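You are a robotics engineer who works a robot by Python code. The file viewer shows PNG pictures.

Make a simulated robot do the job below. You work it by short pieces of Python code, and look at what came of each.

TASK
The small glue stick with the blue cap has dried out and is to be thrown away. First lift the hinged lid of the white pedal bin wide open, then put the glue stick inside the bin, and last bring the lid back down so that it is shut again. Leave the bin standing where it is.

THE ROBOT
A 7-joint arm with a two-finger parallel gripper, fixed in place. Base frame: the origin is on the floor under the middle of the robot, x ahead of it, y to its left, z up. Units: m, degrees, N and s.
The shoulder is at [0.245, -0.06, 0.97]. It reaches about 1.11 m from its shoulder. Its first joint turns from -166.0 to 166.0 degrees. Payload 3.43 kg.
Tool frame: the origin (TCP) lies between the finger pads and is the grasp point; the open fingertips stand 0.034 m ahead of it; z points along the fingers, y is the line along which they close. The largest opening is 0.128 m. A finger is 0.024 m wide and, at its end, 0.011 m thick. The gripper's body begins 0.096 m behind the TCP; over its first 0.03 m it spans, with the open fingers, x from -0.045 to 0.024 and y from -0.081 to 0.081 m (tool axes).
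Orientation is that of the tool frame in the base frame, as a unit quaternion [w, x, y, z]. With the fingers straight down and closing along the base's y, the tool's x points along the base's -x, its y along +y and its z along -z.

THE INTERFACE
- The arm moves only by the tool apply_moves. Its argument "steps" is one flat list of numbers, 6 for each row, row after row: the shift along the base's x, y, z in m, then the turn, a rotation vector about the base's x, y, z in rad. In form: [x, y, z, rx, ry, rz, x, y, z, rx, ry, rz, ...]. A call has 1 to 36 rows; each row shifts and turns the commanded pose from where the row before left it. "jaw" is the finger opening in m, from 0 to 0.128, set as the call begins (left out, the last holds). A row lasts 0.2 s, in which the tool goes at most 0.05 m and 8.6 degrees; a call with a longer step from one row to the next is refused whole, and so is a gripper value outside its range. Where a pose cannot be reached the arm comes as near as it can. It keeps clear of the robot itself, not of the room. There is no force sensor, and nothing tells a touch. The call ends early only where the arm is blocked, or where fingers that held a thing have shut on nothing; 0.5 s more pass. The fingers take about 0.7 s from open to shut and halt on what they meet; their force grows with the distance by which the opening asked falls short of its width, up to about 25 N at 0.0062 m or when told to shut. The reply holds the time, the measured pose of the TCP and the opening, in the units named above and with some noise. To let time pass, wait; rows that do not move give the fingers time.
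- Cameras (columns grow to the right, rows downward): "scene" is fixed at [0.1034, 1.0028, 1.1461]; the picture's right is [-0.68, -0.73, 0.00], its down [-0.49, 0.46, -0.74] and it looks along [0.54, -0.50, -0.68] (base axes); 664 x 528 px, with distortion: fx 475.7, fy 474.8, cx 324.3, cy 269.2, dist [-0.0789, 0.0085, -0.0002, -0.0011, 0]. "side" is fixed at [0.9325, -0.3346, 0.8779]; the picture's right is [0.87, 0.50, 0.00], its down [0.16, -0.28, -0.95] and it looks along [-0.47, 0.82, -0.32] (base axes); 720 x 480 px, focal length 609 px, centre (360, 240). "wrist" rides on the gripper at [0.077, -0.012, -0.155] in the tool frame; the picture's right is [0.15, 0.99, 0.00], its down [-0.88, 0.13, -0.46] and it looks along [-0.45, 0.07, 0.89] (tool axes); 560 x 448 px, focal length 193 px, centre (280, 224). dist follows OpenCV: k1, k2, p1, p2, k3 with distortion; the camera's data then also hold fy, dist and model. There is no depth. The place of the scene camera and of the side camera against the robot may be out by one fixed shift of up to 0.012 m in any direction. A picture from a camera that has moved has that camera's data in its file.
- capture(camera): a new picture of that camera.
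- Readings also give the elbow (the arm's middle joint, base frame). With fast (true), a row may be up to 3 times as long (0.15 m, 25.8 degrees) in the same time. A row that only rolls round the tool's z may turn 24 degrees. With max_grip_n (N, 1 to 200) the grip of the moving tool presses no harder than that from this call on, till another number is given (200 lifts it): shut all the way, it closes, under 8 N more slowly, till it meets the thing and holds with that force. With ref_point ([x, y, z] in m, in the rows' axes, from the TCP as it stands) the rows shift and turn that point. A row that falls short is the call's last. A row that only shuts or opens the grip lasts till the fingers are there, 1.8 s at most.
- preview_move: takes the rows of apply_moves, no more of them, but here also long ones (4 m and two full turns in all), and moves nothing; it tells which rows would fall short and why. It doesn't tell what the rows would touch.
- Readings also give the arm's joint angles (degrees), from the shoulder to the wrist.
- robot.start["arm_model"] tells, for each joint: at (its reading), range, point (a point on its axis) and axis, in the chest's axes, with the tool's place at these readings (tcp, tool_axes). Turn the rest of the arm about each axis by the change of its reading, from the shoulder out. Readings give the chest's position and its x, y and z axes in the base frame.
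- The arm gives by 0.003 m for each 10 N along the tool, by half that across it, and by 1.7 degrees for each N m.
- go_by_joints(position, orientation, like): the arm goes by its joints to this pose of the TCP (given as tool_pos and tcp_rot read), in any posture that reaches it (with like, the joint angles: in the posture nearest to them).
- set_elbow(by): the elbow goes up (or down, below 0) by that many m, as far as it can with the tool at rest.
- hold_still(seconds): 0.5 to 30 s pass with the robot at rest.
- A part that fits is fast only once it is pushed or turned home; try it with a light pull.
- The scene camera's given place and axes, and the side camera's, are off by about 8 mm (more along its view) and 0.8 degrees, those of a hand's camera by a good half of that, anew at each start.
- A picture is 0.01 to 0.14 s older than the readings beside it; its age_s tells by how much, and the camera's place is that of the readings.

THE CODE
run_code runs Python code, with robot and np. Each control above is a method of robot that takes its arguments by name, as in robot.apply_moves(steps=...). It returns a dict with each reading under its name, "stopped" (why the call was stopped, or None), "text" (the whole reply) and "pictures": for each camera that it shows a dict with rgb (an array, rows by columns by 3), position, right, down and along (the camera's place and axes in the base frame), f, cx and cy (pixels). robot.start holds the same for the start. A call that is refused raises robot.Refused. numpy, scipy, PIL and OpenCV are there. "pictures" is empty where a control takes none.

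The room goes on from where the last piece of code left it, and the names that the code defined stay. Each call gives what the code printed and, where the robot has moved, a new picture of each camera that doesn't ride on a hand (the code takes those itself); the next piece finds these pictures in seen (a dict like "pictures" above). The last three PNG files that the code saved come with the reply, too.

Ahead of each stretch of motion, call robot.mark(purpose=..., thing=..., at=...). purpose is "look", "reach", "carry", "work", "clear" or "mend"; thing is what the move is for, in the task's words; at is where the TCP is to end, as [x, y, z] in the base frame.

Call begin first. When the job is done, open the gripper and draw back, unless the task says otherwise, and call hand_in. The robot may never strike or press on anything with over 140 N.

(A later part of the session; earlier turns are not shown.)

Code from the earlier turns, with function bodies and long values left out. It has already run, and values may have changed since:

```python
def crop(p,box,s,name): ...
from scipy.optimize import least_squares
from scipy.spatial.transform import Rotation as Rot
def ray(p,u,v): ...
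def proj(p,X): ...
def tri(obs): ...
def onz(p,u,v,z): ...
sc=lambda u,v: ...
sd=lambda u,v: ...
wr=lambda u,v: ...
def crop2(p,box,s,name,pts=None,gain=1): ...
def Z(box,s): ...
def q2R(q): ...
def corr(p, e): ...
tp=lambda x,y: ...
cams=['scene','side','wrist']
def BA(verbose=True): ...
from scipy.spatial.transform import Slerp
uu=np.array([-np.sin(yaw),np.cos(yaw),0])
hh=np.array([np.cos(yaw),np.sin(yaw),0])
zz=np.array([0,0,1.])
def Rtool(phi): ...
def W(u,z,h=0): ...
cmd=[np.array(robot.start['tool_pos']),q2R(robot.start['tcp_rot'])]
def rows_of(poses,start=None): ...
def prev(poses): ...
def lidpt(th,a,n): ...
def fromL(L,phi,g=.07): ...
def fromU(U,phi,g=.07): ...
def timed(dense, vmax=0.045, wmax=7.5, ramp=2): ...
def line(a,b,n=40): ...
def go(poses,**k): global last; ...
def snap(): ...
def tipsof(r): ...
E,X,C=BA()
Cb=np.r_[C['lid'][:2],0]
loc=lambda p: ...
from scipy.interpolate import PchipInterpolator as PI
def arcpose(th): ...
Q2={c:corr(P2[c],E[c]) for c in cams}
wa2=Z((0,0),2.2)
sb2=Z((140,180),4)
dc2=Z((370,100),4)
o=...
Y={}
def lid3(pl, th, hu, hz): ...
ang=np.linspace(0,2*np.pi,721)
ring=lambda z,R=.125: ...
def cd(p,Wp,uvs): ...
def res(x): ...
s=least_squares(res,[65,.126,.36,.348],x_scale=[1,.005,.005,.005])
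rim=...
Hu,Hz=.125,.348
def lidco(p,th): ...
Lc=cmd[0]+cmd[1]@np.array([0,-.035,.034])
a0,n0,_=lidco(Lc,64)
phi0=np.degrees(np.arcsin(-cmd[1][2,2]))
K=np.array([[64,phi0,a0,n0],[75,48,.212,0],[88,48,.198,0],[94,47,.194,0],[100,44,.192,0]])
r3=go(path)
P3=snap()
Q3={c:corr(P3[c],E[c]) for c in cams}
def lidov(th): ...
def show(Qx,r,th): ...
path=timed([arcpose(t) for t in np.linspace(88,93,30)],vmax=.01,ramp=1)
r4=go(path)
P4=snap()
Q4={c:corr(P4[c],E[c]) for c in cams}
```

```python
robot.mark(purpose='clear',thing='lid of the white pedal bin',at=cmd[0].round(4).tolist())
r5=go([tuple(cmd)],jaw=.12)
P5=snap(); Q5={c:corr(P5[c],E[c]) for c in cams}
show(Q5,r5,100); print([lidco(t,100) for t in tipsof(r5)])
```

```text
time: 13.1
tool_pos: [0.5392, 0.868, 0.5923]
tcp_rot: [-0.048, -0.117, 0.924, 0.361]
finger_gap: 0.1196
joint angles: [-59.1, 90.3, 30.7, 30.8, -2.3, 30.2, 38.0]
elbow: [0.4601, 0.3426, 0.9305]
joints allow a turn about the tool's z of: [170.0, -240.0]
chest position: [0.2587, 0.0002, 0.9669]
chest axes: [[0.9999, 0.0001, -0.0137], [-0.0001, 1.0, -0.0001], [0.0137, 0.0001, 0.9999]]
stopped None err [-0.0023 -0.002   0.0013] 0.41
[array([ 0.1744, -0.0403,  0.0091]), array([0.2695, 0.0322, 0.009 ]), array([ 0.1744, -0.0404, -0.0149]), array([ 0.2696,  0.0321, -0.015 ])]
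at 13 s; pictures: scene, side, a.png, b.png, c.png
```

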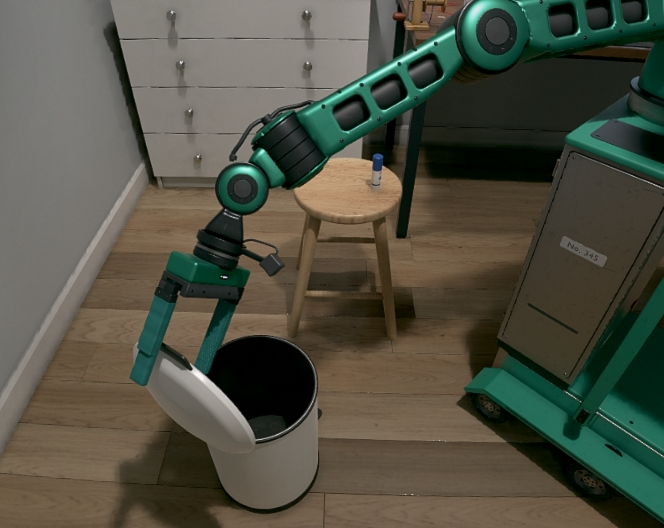

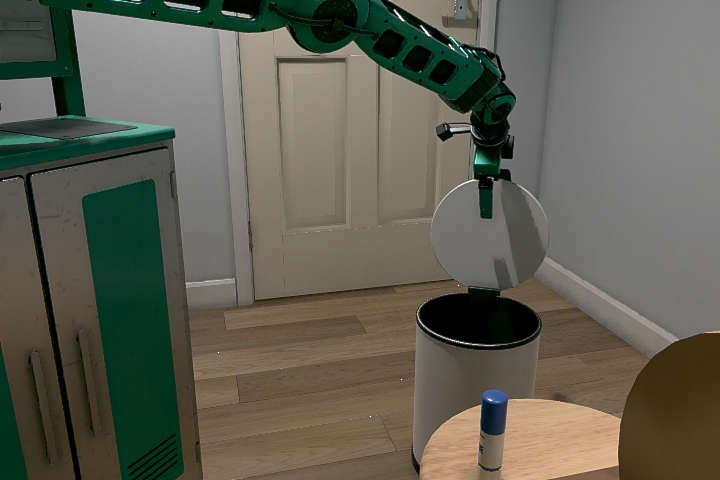

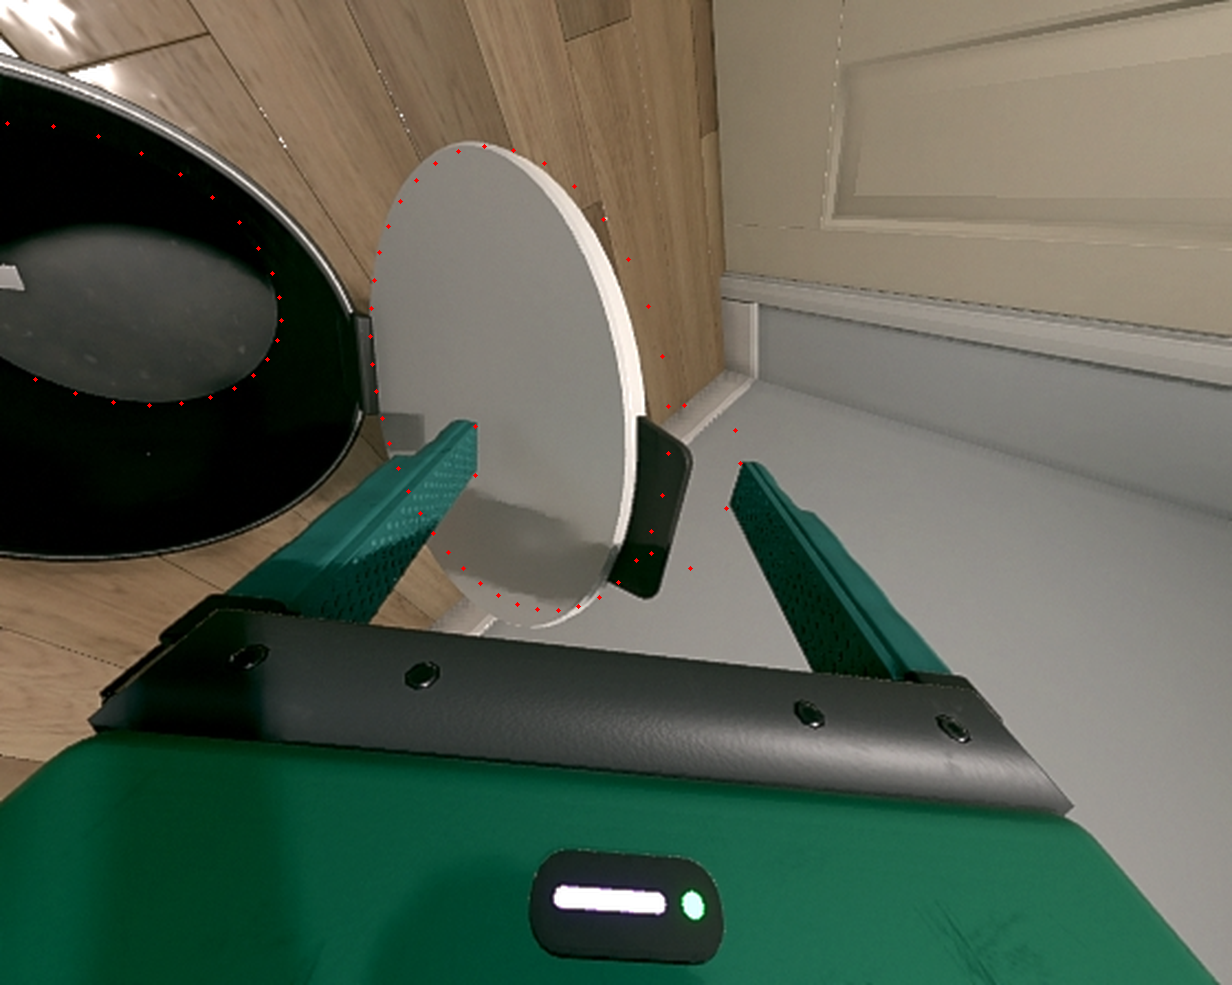

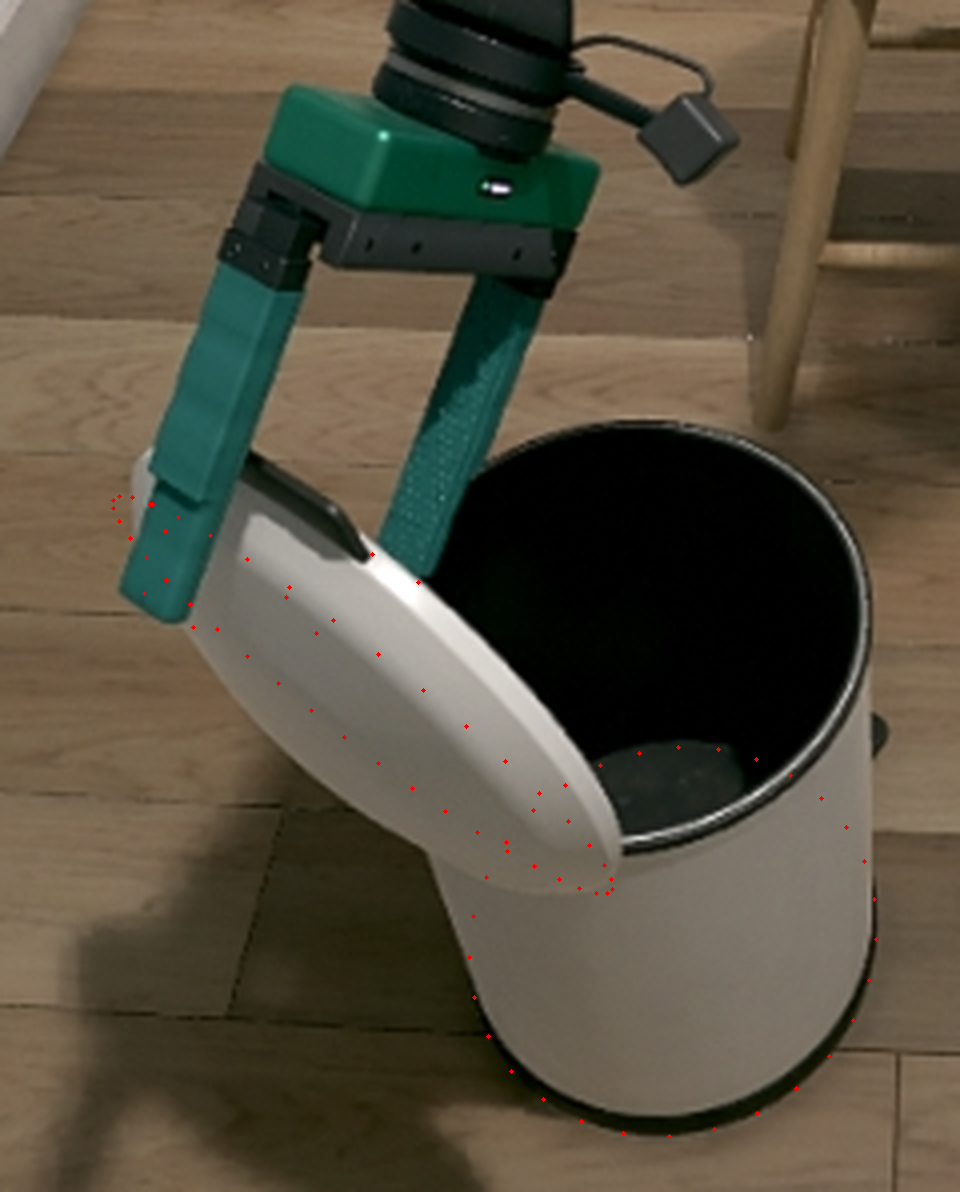

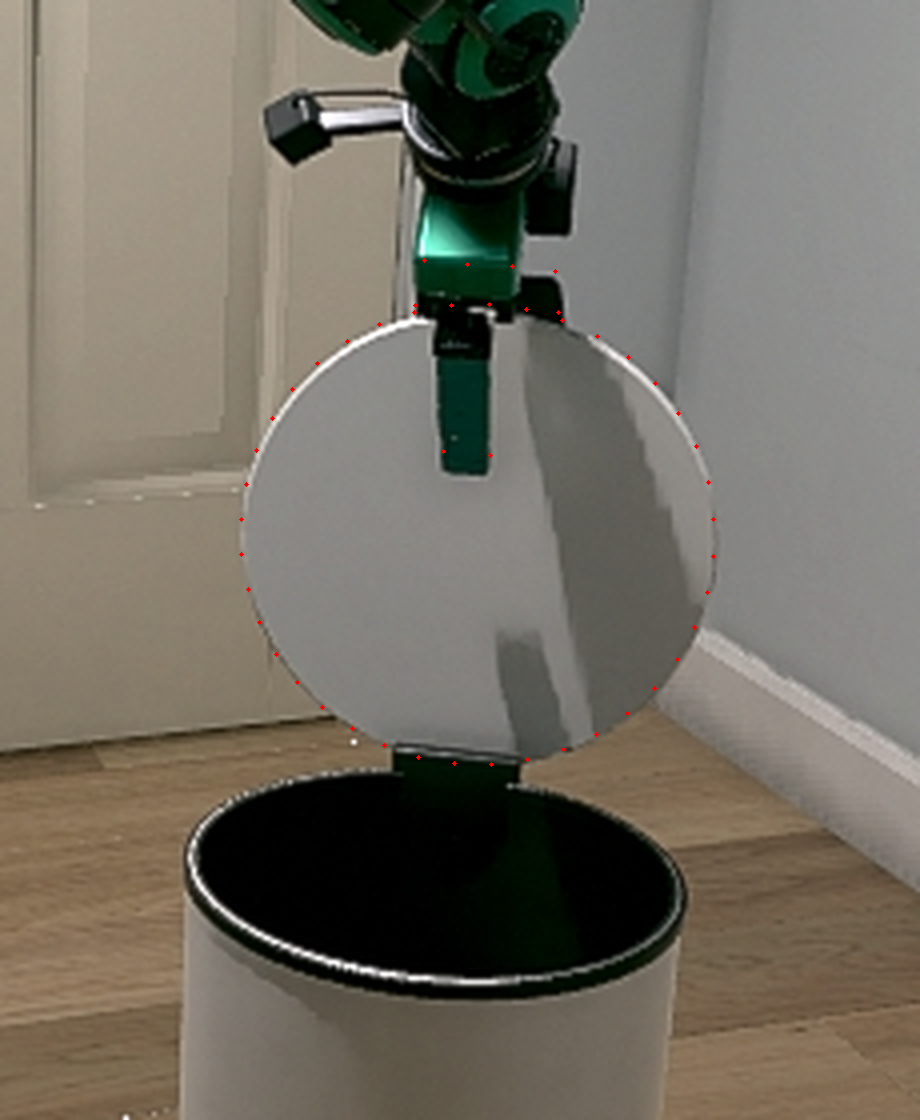

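```python
def bez(cp,R0,R1,n=120,t0=0,t1=1):
    from scipy.special import comb
    cp=np.array(cp); m=len(cp)-1; t=np.linspace(0,1,n)
    ps=sum(comb(m,i)*np.outer((1-t)**(m-i)*t**i,cp[i]) for i in range(m+1))
    s=np.r_[0,np.cumsum(np.linalg.norm(np.diff(ps,axis=0),axis=1))]; s/=s[-1]
    w=np.clip((s-t0)/(t1-t0),0,1); w=w*w*(3-2*w)
    Rs=Slerp([0,1],Rot.from_matrix(np.array([R0,R1])))(np.clip(w,0,1)).as_matrix()
    return list(zip(ps,Rs))
Rdown=q2R([0,0,1,0]); G=np.array([.782,.1754,.518])
preG=G+[0,0,.10]
path=timed(bez([cmd[0],cmd[0]-.14*cmd[1][:,2],preG+[-.015,.04,.11],preG],cmd[1],Rdown,t0=.05,t1=.95),vmax=.047)
Rrel=Rot.from_rotvec([np.radians(28),0,0]).as_matrix()@Rdown; rel=np.array([.568,.710,.325])
print(len(path),prev(path+[(G,Rdown),(G+[0,0,.06],Rdown),(rel-.18*Rrel[:,2],Rrel),(rel,Rrel)]))
for p,R in path[:5]: print(lidco(p+R@[0,.06,.034],94))
robot.mark(purpose='reach',thing='glue stick with the blue cap',at=G.tolist())
r6=go(path)
P6=snap(); Q6={c:corr(P6[c],E[c]) for c in cams}
def gov(g): return [np.r_[g[0]+.0135*np.cos(a),g[1]+.0135*np.sin(a),z] for z in(.4466,.543) for a in np.linspace(0,6.28,13)]
ov=gov(G)+tipsof(r6)
crop2(Q6['wrist'],(160,130,400,320),5,'a.png',ov,1)
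crop2(Q6['scene'],(320,70,440,220),7,'b.png',ov,1.3)
crop2(Q6['side'],(400,260,600,480),4,'c.png',ov,1.2)
```

```text
19 every row is in reach
[2.729e-01 4.980e-02 2.000e-04]
[0.2869 0.0231 0.0013]
[ 0.3007 -0.0194  0.0042]
[ 0.3089 -0.063   0.008 ]
[ 0.3133 -0.1068  0.0124]
time: 17.3
tool_pos: [0.7812, 0.1753, 0.6193]
tcp_rot: [-0.001, -0.002, 1.0, 0.002]
finger_gap: 0.1196
joint angles: [-20.4, 49.7, 5.7, 106.7, 4.9, 22.9, 21.9]
elbow: [0.5953, 0.0732, 1.2309]
joints allow a turn about the tool's z of: [160.0, -210.0]
chest position: [0.2587, 0.0002, 0.9669]
chest axes: [[0.9999, 0.0001, -0.0138], [-0.0001, 1.0, 0.0], [0.0138, 0.0, 0.9999]]
stopped None err [-0.0008 -0.0001  0.0013] 0.34
at 17 s; pictures: scene, side, a.png, b.png, c.png
```

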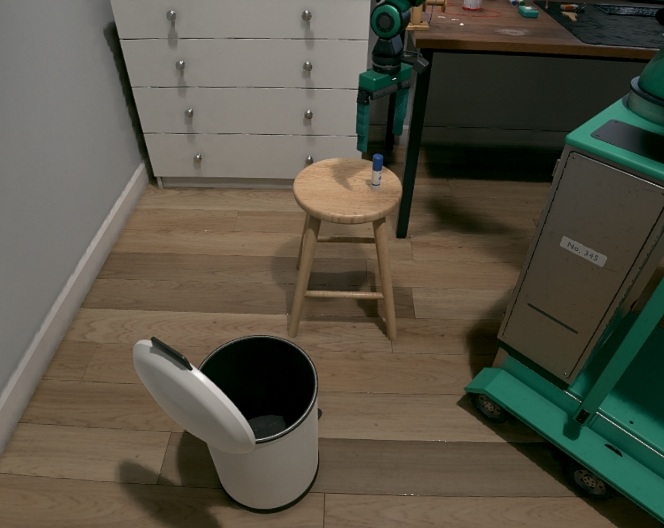

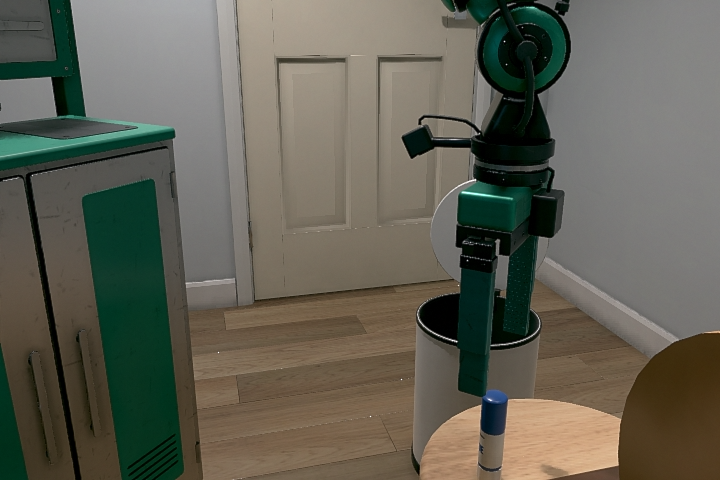

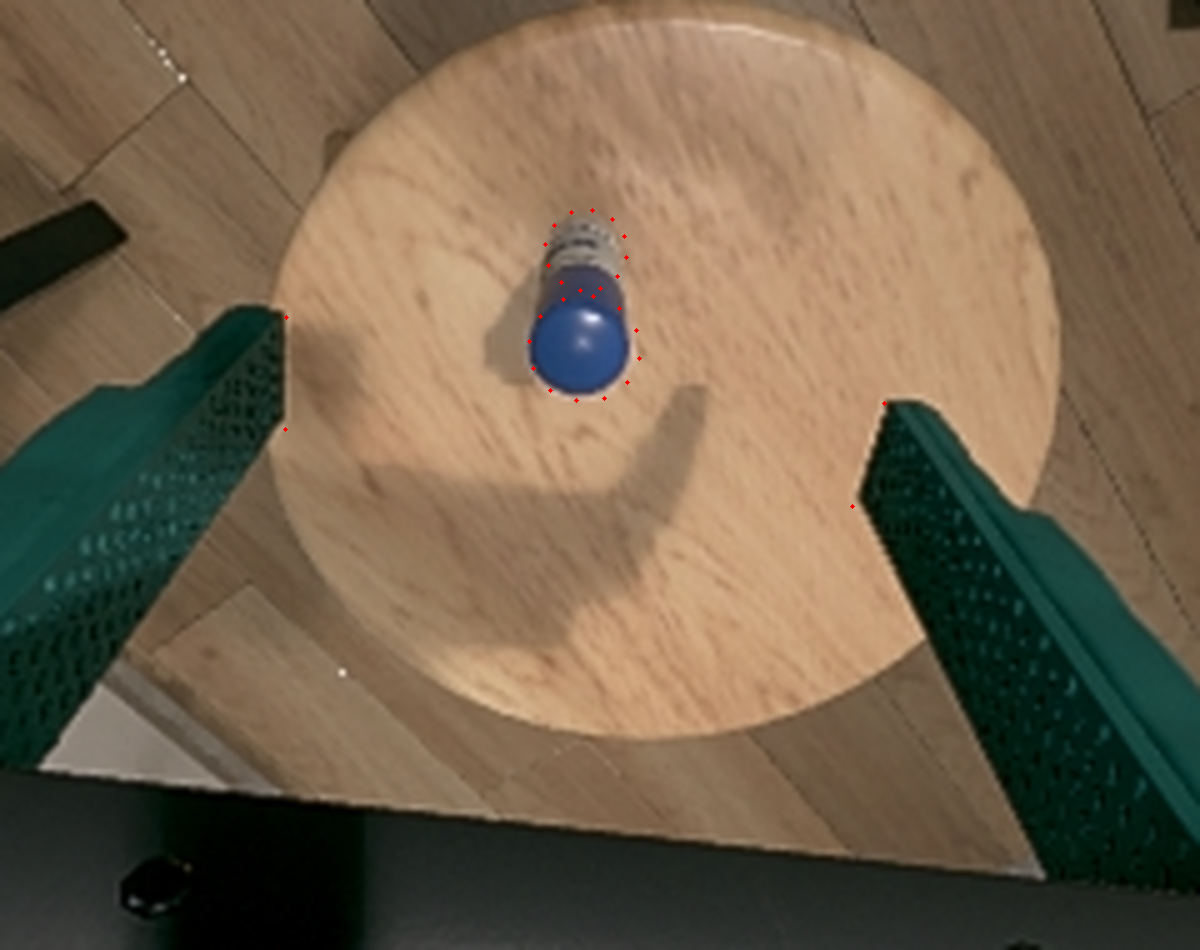

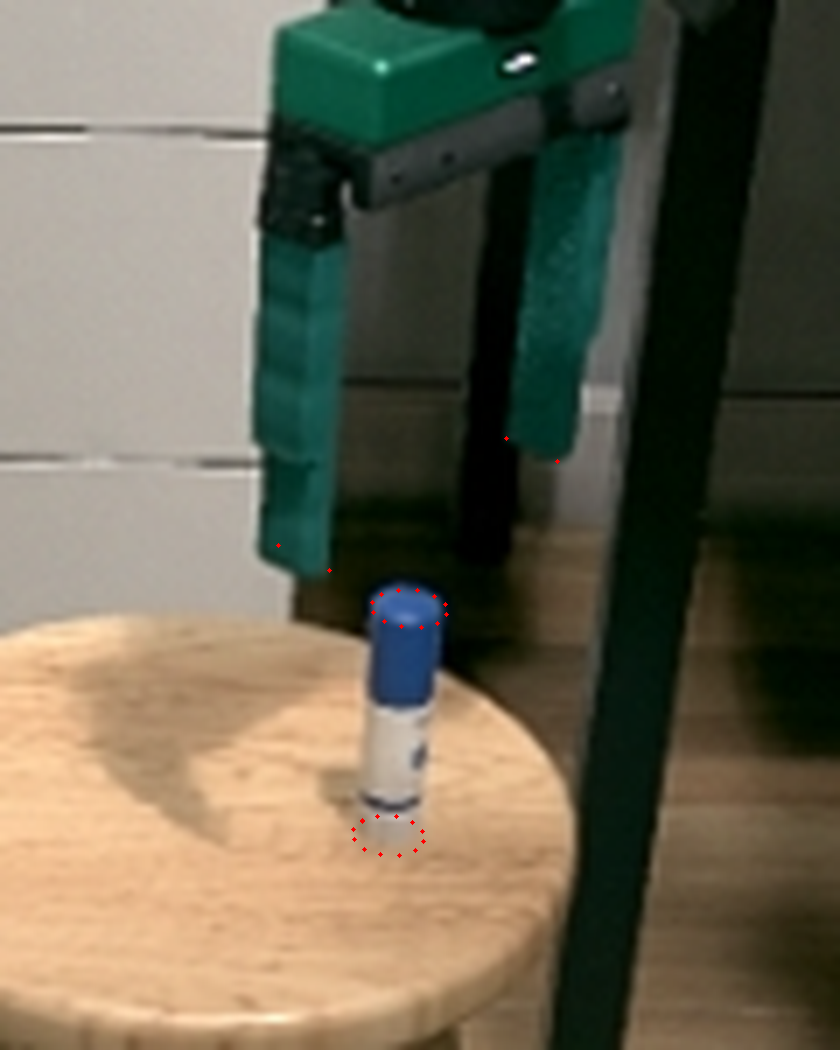

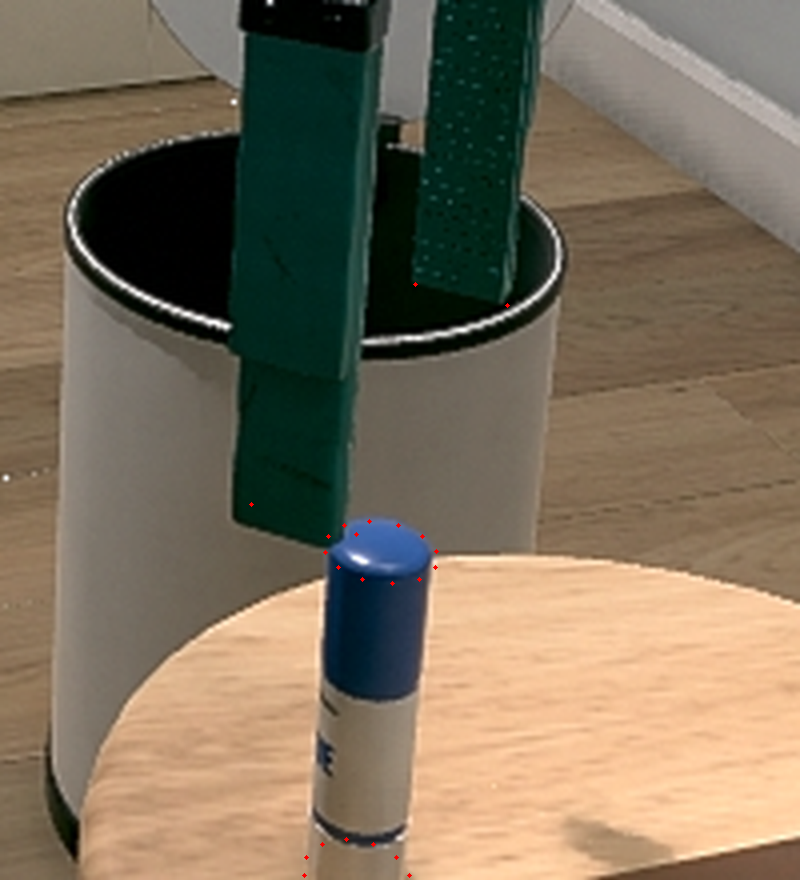

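```python
G=np.array([.7825,.1748,.515])
robot.mark(purpose='reach',thing='glue stick with the blue cap',at=G.tolist())
r7=go(timed(line(cmd,(G,Rdown)),vmax=.035,ramp=1),jaw=.055)
if not r7['stopped'] and np.linalg.norm(np.array(r7['tool_pos'])-G)<.004:
    r7=go([tuple(cmd)],jaw=0,max_grip_n=15)
P7=snap(); Q7={c:corr(P7[c],E[c]) for c in cams}
crop2(Q7['wrist'],(160,130,400,320),4,'a.png',None,1.2)
crop2(Q7['side'],(400,260,600,480),3,'b.png',None,1.2)
```

```text
time: 18.9
tool_pos: [0.7805, 0.1751, 0.5148]
tcp_rot: [0.002, -0.002, 1.0, 0.001]
finger_gap: 0.0553
joint angles: [-20.8, 61.6, 5.2, 102.0, 5.0, 15.5, 21.6]
elbow: [0.6382, 0.0926, 1.1492]
joints allow a turn about the tool's z of: [170.0, -220.0]
chest position: [0.2588, 0.0002, 0.9669]
chest axes: [[0.9999, 0.0, -0.0138], [0.0, 1.0, 0.0], [0.0138, 0.0, 0.9999]]
stopped None err [-0.002   0.0003 -0.0002] 0.34
time: 20.7
tool_pos: [0.7807, 0.175, 0.5149]
tcp_rot: [-0.001, 0.0, 1.0, 0.001]
finger_gap: 0.0243
joint angles: [-20.6, 61.6, 5.3, 101.8, 5.0, 15.9, 21.8]
elbow: [0.6358, 0.0914, 1.1503]
joints allow a turn about the tool's z of: [170.0, -220.0]
chest position: [0.2588, 0.0002, 0.9669]
chest axes: [[0.9999, 0.0, -0.0138], [0.0, 1.0, 0.0], [0.0138, 0.0, 0.9999]]
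stopped None err [-0.0018  0.0002 -0.0001] 0.16
at 21 s; pictures: scene, side, a.png, b.png
```

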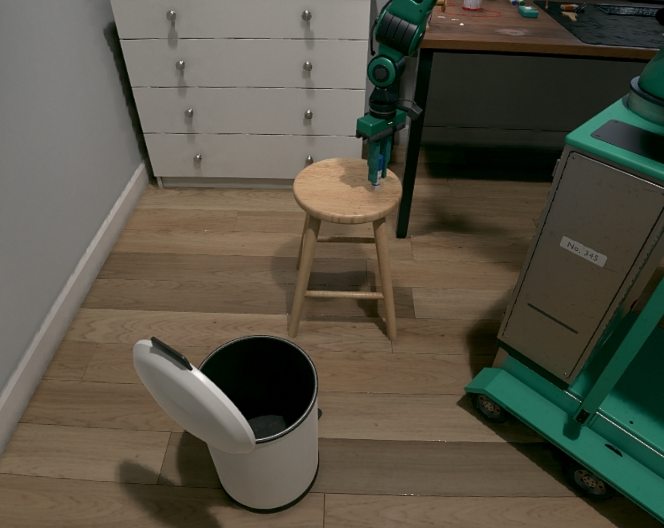

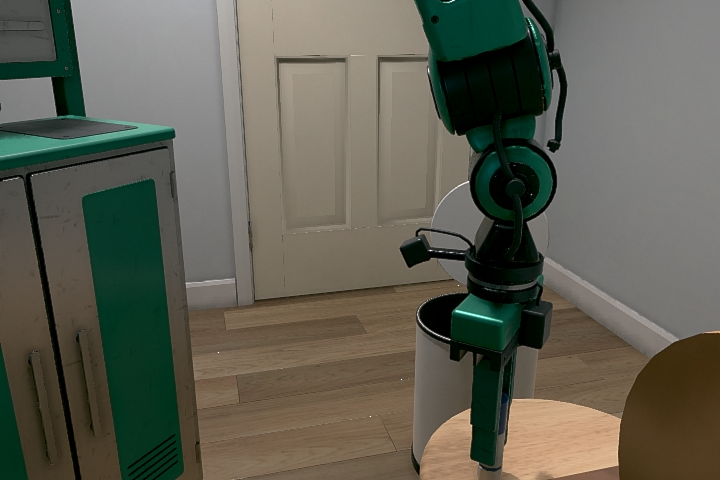

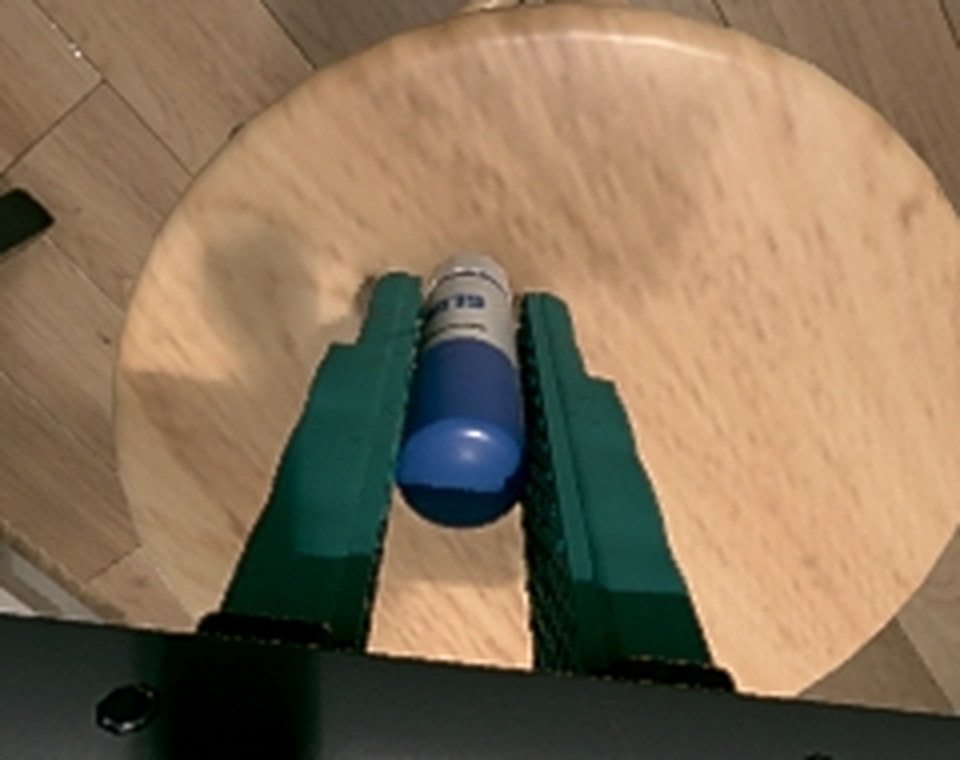

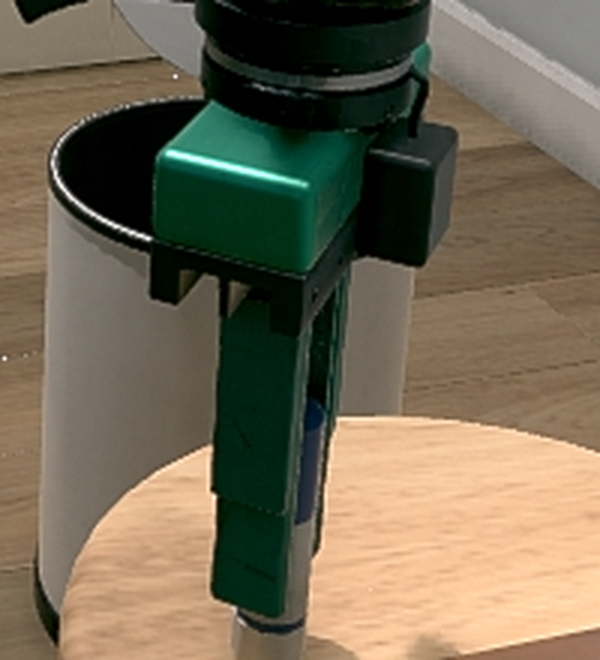

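```python
path=timed(bez([cmd[0],cmd[0]+[0,0,.11],[.66,.38,.60],rel-.27*Rrel[:,2],rel],Rdown,Rrel,t0=.1,t1=.85),vmax=.043,ramp=3)
rimW=np.array([W(*q) for q in ring(.344,.119)])
body=np.array([[a,b,c] for a in(-.012,.012) for b in(-.03,.03) for c in(.034,0,-.03,-.06,-.09)]+[[a,b,.069] for a in(-.012,.012) for b in(-.012,.012)]+[[a,b,-.096] for a in(-.045,.024) for b in(-.081,.081)])
cl=[min(np.linalg.norm(rimW-(p+R@b),axis=1).min() for b in body) for p,R in path]
print(np.round(cl,3)); print(np.array([p+R@[0,0,.069] for p,R in path]).round(3))
pv=prev(path); print(len(path),pv)
if min(cl)>.02 and pv.startswith('every'):
    robot.mark(purpose='carry',thing='glue stick with the blue cap',at=rel.tolist())
    r8=go(path)
    P8=snap(); Q8={c:corr(P8[c],E[c]) for c in cams}
    crop2(Q8['wrist'],(0,0,560,448),2,'a.png',None,1.3)
    crop2(Q8['scene'],(120,200,380,528),3,'b.png',None,1.3)
    crop2(Q8['side'],(370,160,600,400),4,'c.png',None,1.3)
```

```text
[0.47  0.47  0.457 0.428 0.392 0.354 0.315 0.276 0.237 0.198 0.161 0.126
 0.093 0.06  0.042 0.034 0.038 0.04  0.042 0.039]
[[0.782 0.176 0.456]
 [0.778 0.182 0.476]
 [0.767 0.202 0.497]
 [0.747 0.237 0.511]
 [0.728 0.275 0.517]
 [0.708 0.314 0.517]
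 [0.689 0.354 0.514]
 [0.671 0.395 0.507]
 [0.654 0.436 0.498]
 [0.638 0.476 0.486]
 [0.623 0.516 0.472]
 [0.609 0.554 0.454]
 [0.597 0.591 0.433]
 [0.587 0.625 0.409]
 [0.58  0.657 0.382]
 [0.574 0.685 0.351]
 [0.57  0.71  0.318]
 [0.568 0.727 0.291]
 [0.568 0.737 0.273]
 [0.568 0.742 0.264]]
20 every row is in reach
time: 25.4
tool_pos: [0.5673, 0.7071, 0.3247]
tcp_rot: [-0.002, -0.001, 0.97, 0.244]
finger_gap: 0.0243
joint angles: [-55.6, 102.1, 23.7, 41.5, 4.5, 13.5, 43.7]
elbow: [0.4761, 0.3101, 0.8356]
joints allow a turn about the tool's z of: [190.0, -260.0]
chest position: [0.2587, 0.0002, 0.9669]
chest axes: [[0.9999, 0.0, -0.0138], [0.0, 1.0, -0.0001], [0.0138, 0.0001, 0.9999]]
stopped None err [-0.0007 -0.0029 -0.0003] 0.35
at 25 s; pictures: scene, side, a.png, b.png, c.png
```

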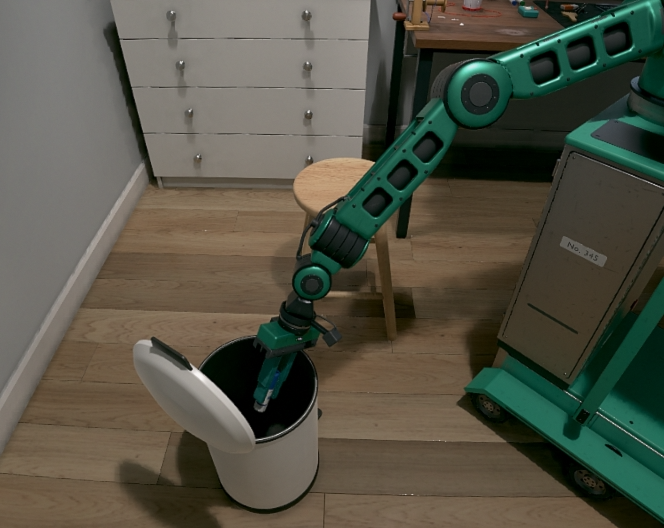

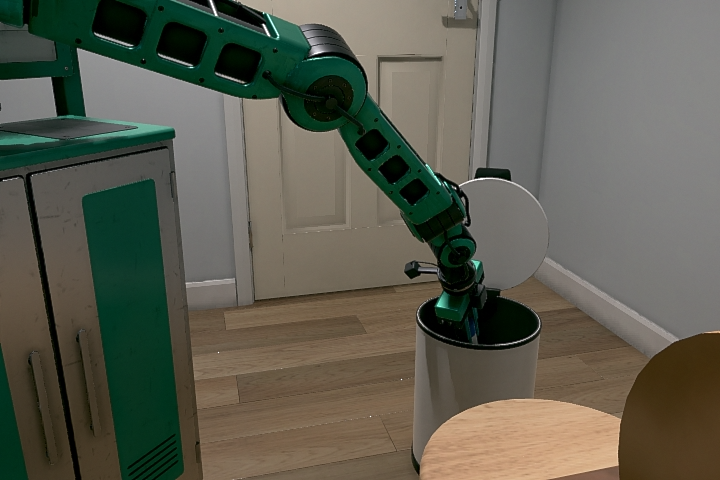

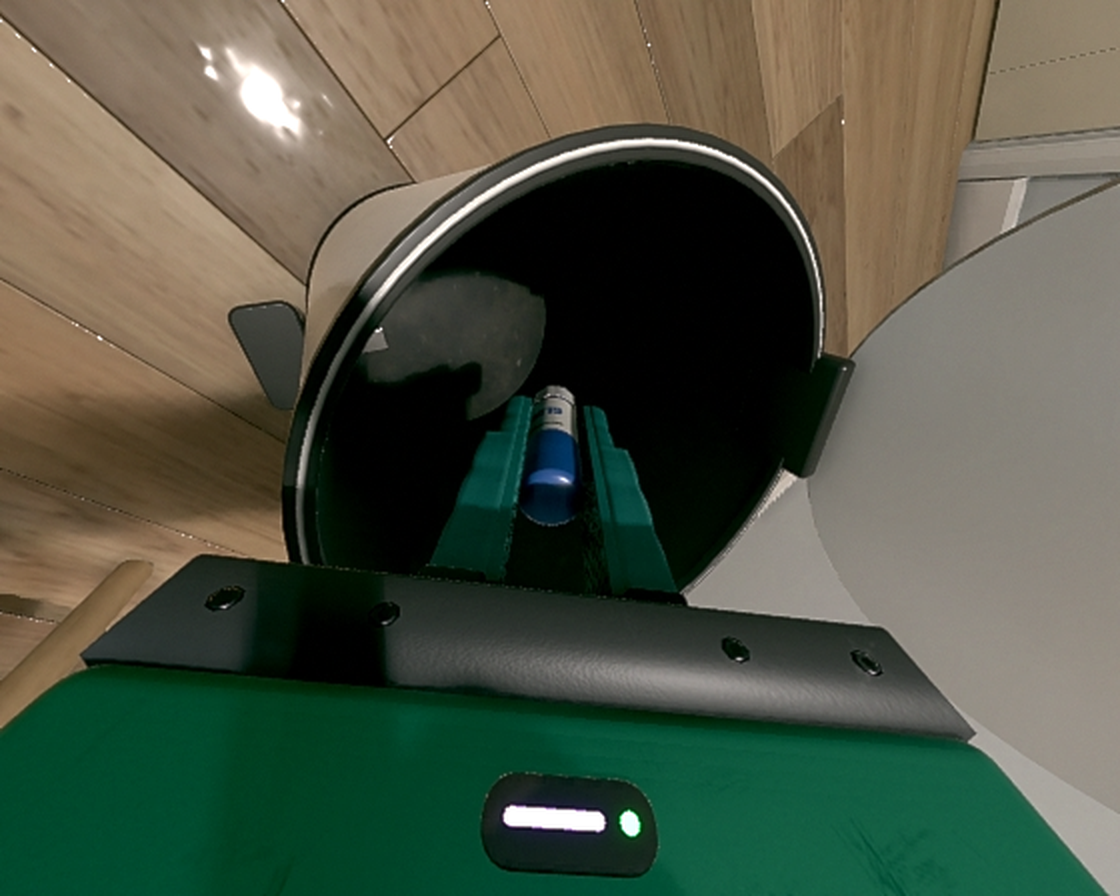

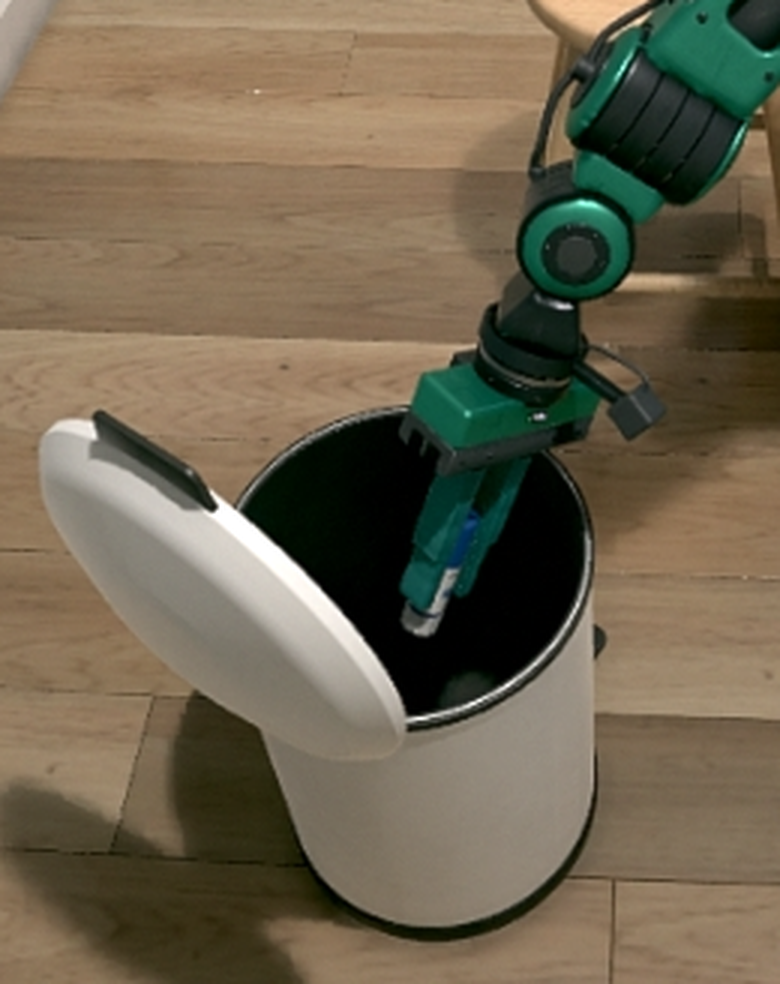

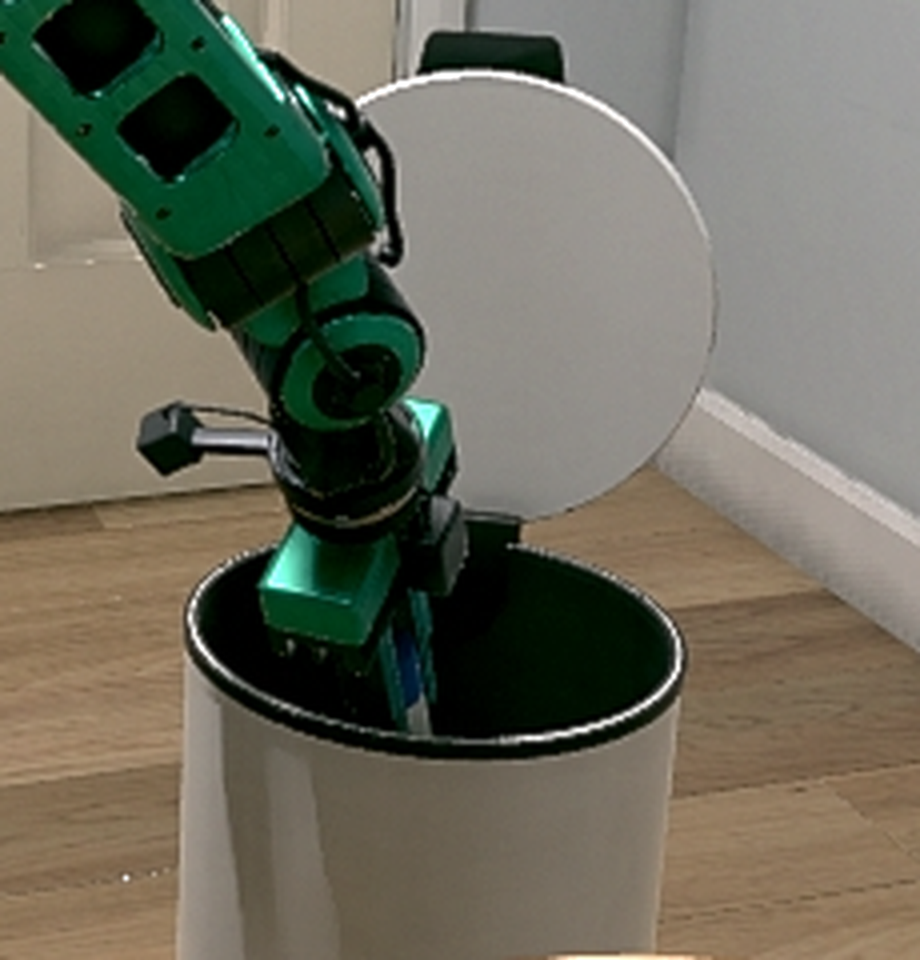

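```python
robot.mark(purpose='clear',thing='glue stick with the blue cap',at=rel.tolist())
r9=go([tuple(cmd)],jaw=.07)
P9=snap(); Q9={c:corr(P9[c],E[c]) for c in cams}
crop2(Q9['wrist'],(120,50,440,310),3.5,'a.png',None,2)
crop2(Q9['scene'],(180,300,340,460),5,'b.png',None,2)
s3=Z((120,200),3); d8=Z((370,160),4)
print(lidco(tri([(Q8['scene'],*s3(97,408)),(Q8['side'],*d8(558,35))])[0],94),lidco(tri([(Q8['scene'],*s3(195,470)),(Q8['side'],*d8(426,30))])[0],94))
```

```text
time: 26.4
tool_pos: [0.5664, 0.7085, 0.3258]
tcp_rot: [-0.001, -0.002, 0.97, 0.242]
finger_gap: 0.0704
joint angles: [-55.8, 102.0, 23.7, 41.4, 4.7, 13.7, 43.8]
elbow: [0.4755, 0.3147, 0.8357]
joints allow a turn about the tool's z of: [190.0, -260.0]
chest position: [0.2587, 0.0002, 0.967]
chest axes: [[0.9999, 0.0, -0.0137], [0.0, 1.0, -0.0001], [0.0137, 0.0001, 0.9999]]
stopped None err [-0.0016 -0.0015  0.0008] 0.26
[0.2698 0.0011 0.0362] [ 0.2696  0.0012 -0.0296]
at 26 s; pictures: scene, side, a.png, b.png
```

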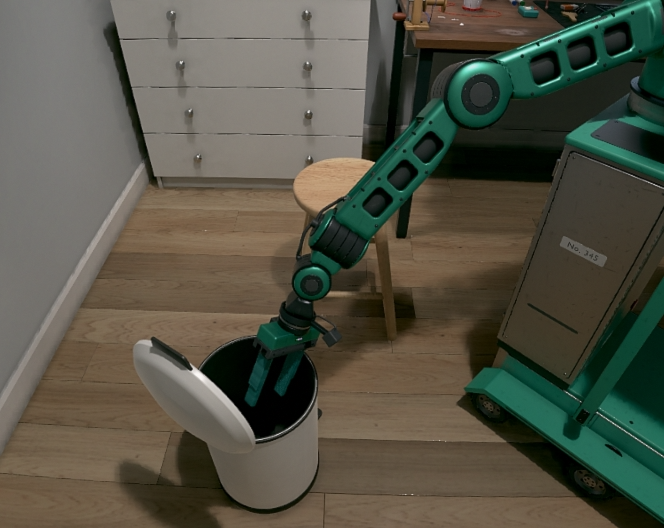

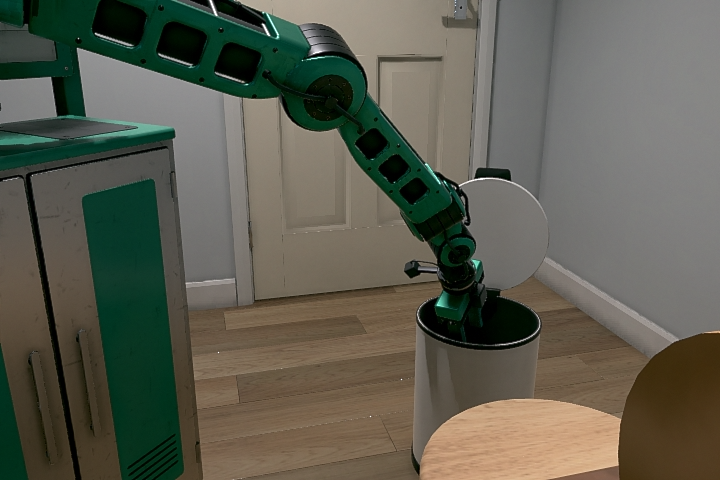

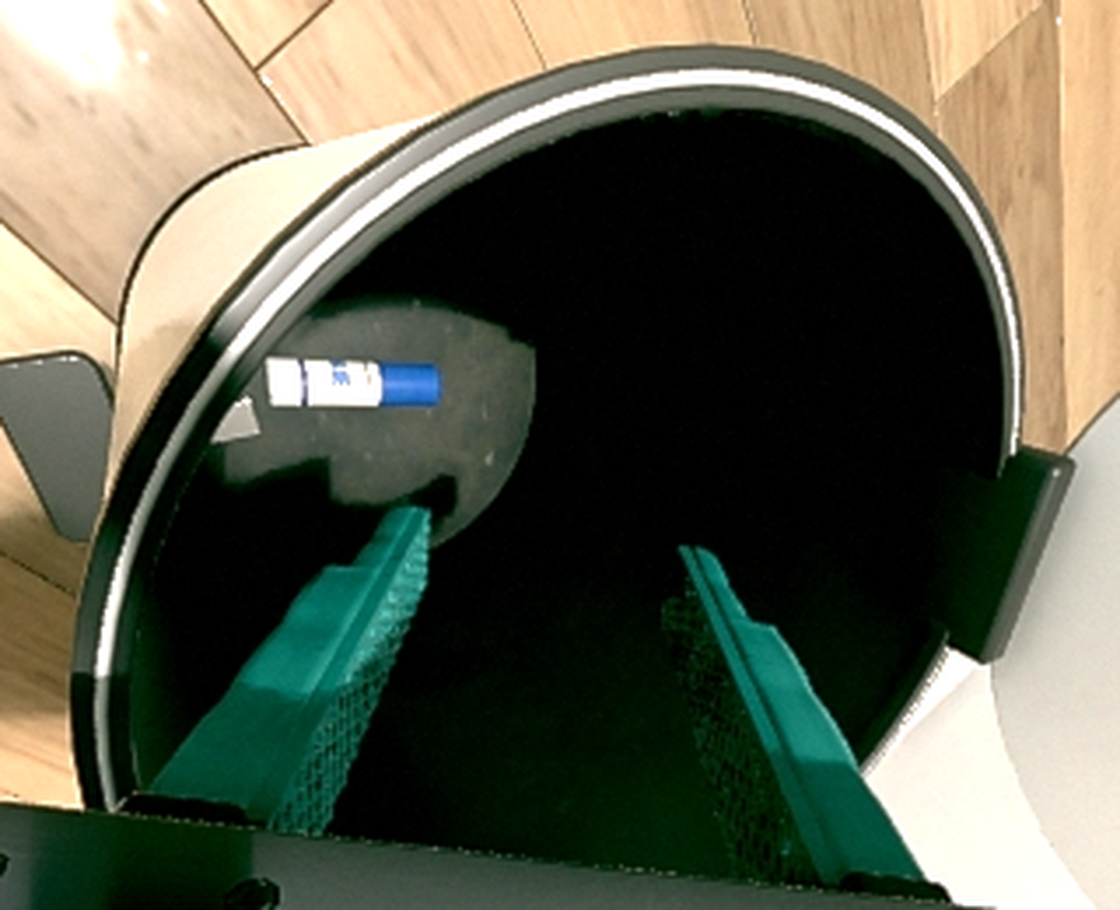

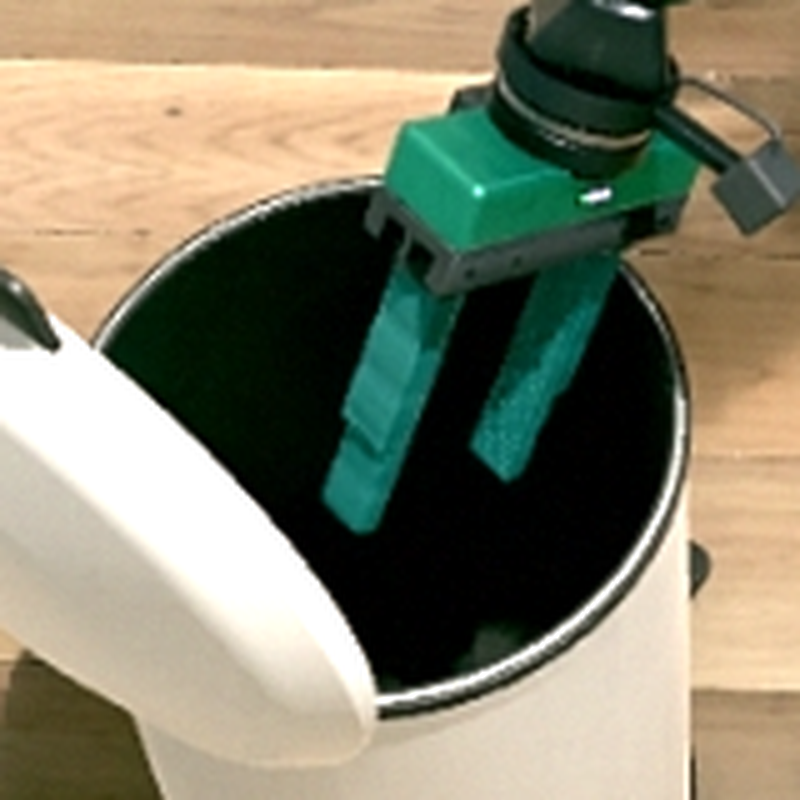

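```python
K=np.array([[-1.9,35,.257,-.006],[0,35,.257,-.006],[6,35,.256,-.0043],[15,35,.248,-.0044],[30,36,.240,-.001],[45,41,.234,0],[64,46,.223,0],[75,48,.211,0],[86,48,.200,0],[92,47.5,.200,0]]); KI=PI(K[:,0],K[:,1:])
fork=arcpose(92)
dense=bez([cmd[0],cmd[0]+[0,-.02,.12],W(0,.66),fork[0]-.13*fork[1][:,2],fork[0]],cmd[1],fork[1],t0=.12,t1=.8)
path=timed(dense,vmax=.04,ramp=3)
lidW=np.vstack([lid3([[u,z,0] for u in np.linspace(-.146,-.125,22) for z in(.352,.356)]+[[u,.348,0] for u in np.linspace(-.125,.125,200)],93.5,Hu,Hz)])
l2=np.array([loc(p)[:2] for p in lidW])
far=np.array([[a,b,c] for a in(-.012,.012) for b in(.035,.046) for c in np.linspace(-.09,.034,32)]); near=far*[1,-1,1]
def d2(p,R,B):
    Wp=p+B@R.T; q=np.stack([(Wp-Cb)@uu,Wp[:,2]],1); return np.linalg.norm(q[:,None]-l2[None],axis=2).min()
cf=[d2(p,R,far) for p,R in dense]; cn=[d2(p,R,near) for p,R in dense]
cr=[np.linalg.norm((p+near@R.T)[:,None]-rimW[None,::4],axis=2).min() for p,R in dense]
print(min(cf),min(cn),min(cr),np.round([d2(p,R,far) for p,R in path],3))
pv=prev(path); print(len(path),pv)
if min(cf)>.006 and min(cn)>.003 and min(cr)>.012 and pv.startswith('every'):
    robot.mark(purpose='reach',thing='lid of the white pedal bin',at=fork[0].round(4).tolist())
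    r10=go(path)
    P10=snap(); Q10={c:corr(P10[c],E[c]) for c in cams}; show(Q10,r10,93.5)
```

```text
0.0068978409346215925 0.005241955078853692 0.025169657790843104 [0.095 0.094 0.097 0.098 0.096 0.093 0.087 0.078 0.065 0.047 0.017 0.009
 0.01  0.01 ]
14 every row is in reach
time: 29.6
tool_pos: [0.5436, 0.8672, 0.5965]
tcp_rot: [-0.046, -0.116, 0.925, 0.359]
finger_gap: 0.0704
joint angles: [-59.0, 89.4, 29.2, 31.6, -3.3, 30.3, 39.3]
elbow: [0.4657, 0.3378, 0.9391]
joints allow a turn about the tool's z of: [170.0, -240.0]
chest position: [0.2587, 0.0002, 0.967]
chest axes: [[0.9999, 0.0, -0.0137], [0.0, 1.0, -0.0001], [0.0137, 0.0001, 0.9999]]
stopped None err [ 0.0014  0.0001 -0.0001] 0.18
at 30 s; pictures: scene, side, a.png, b.png, c.png
```

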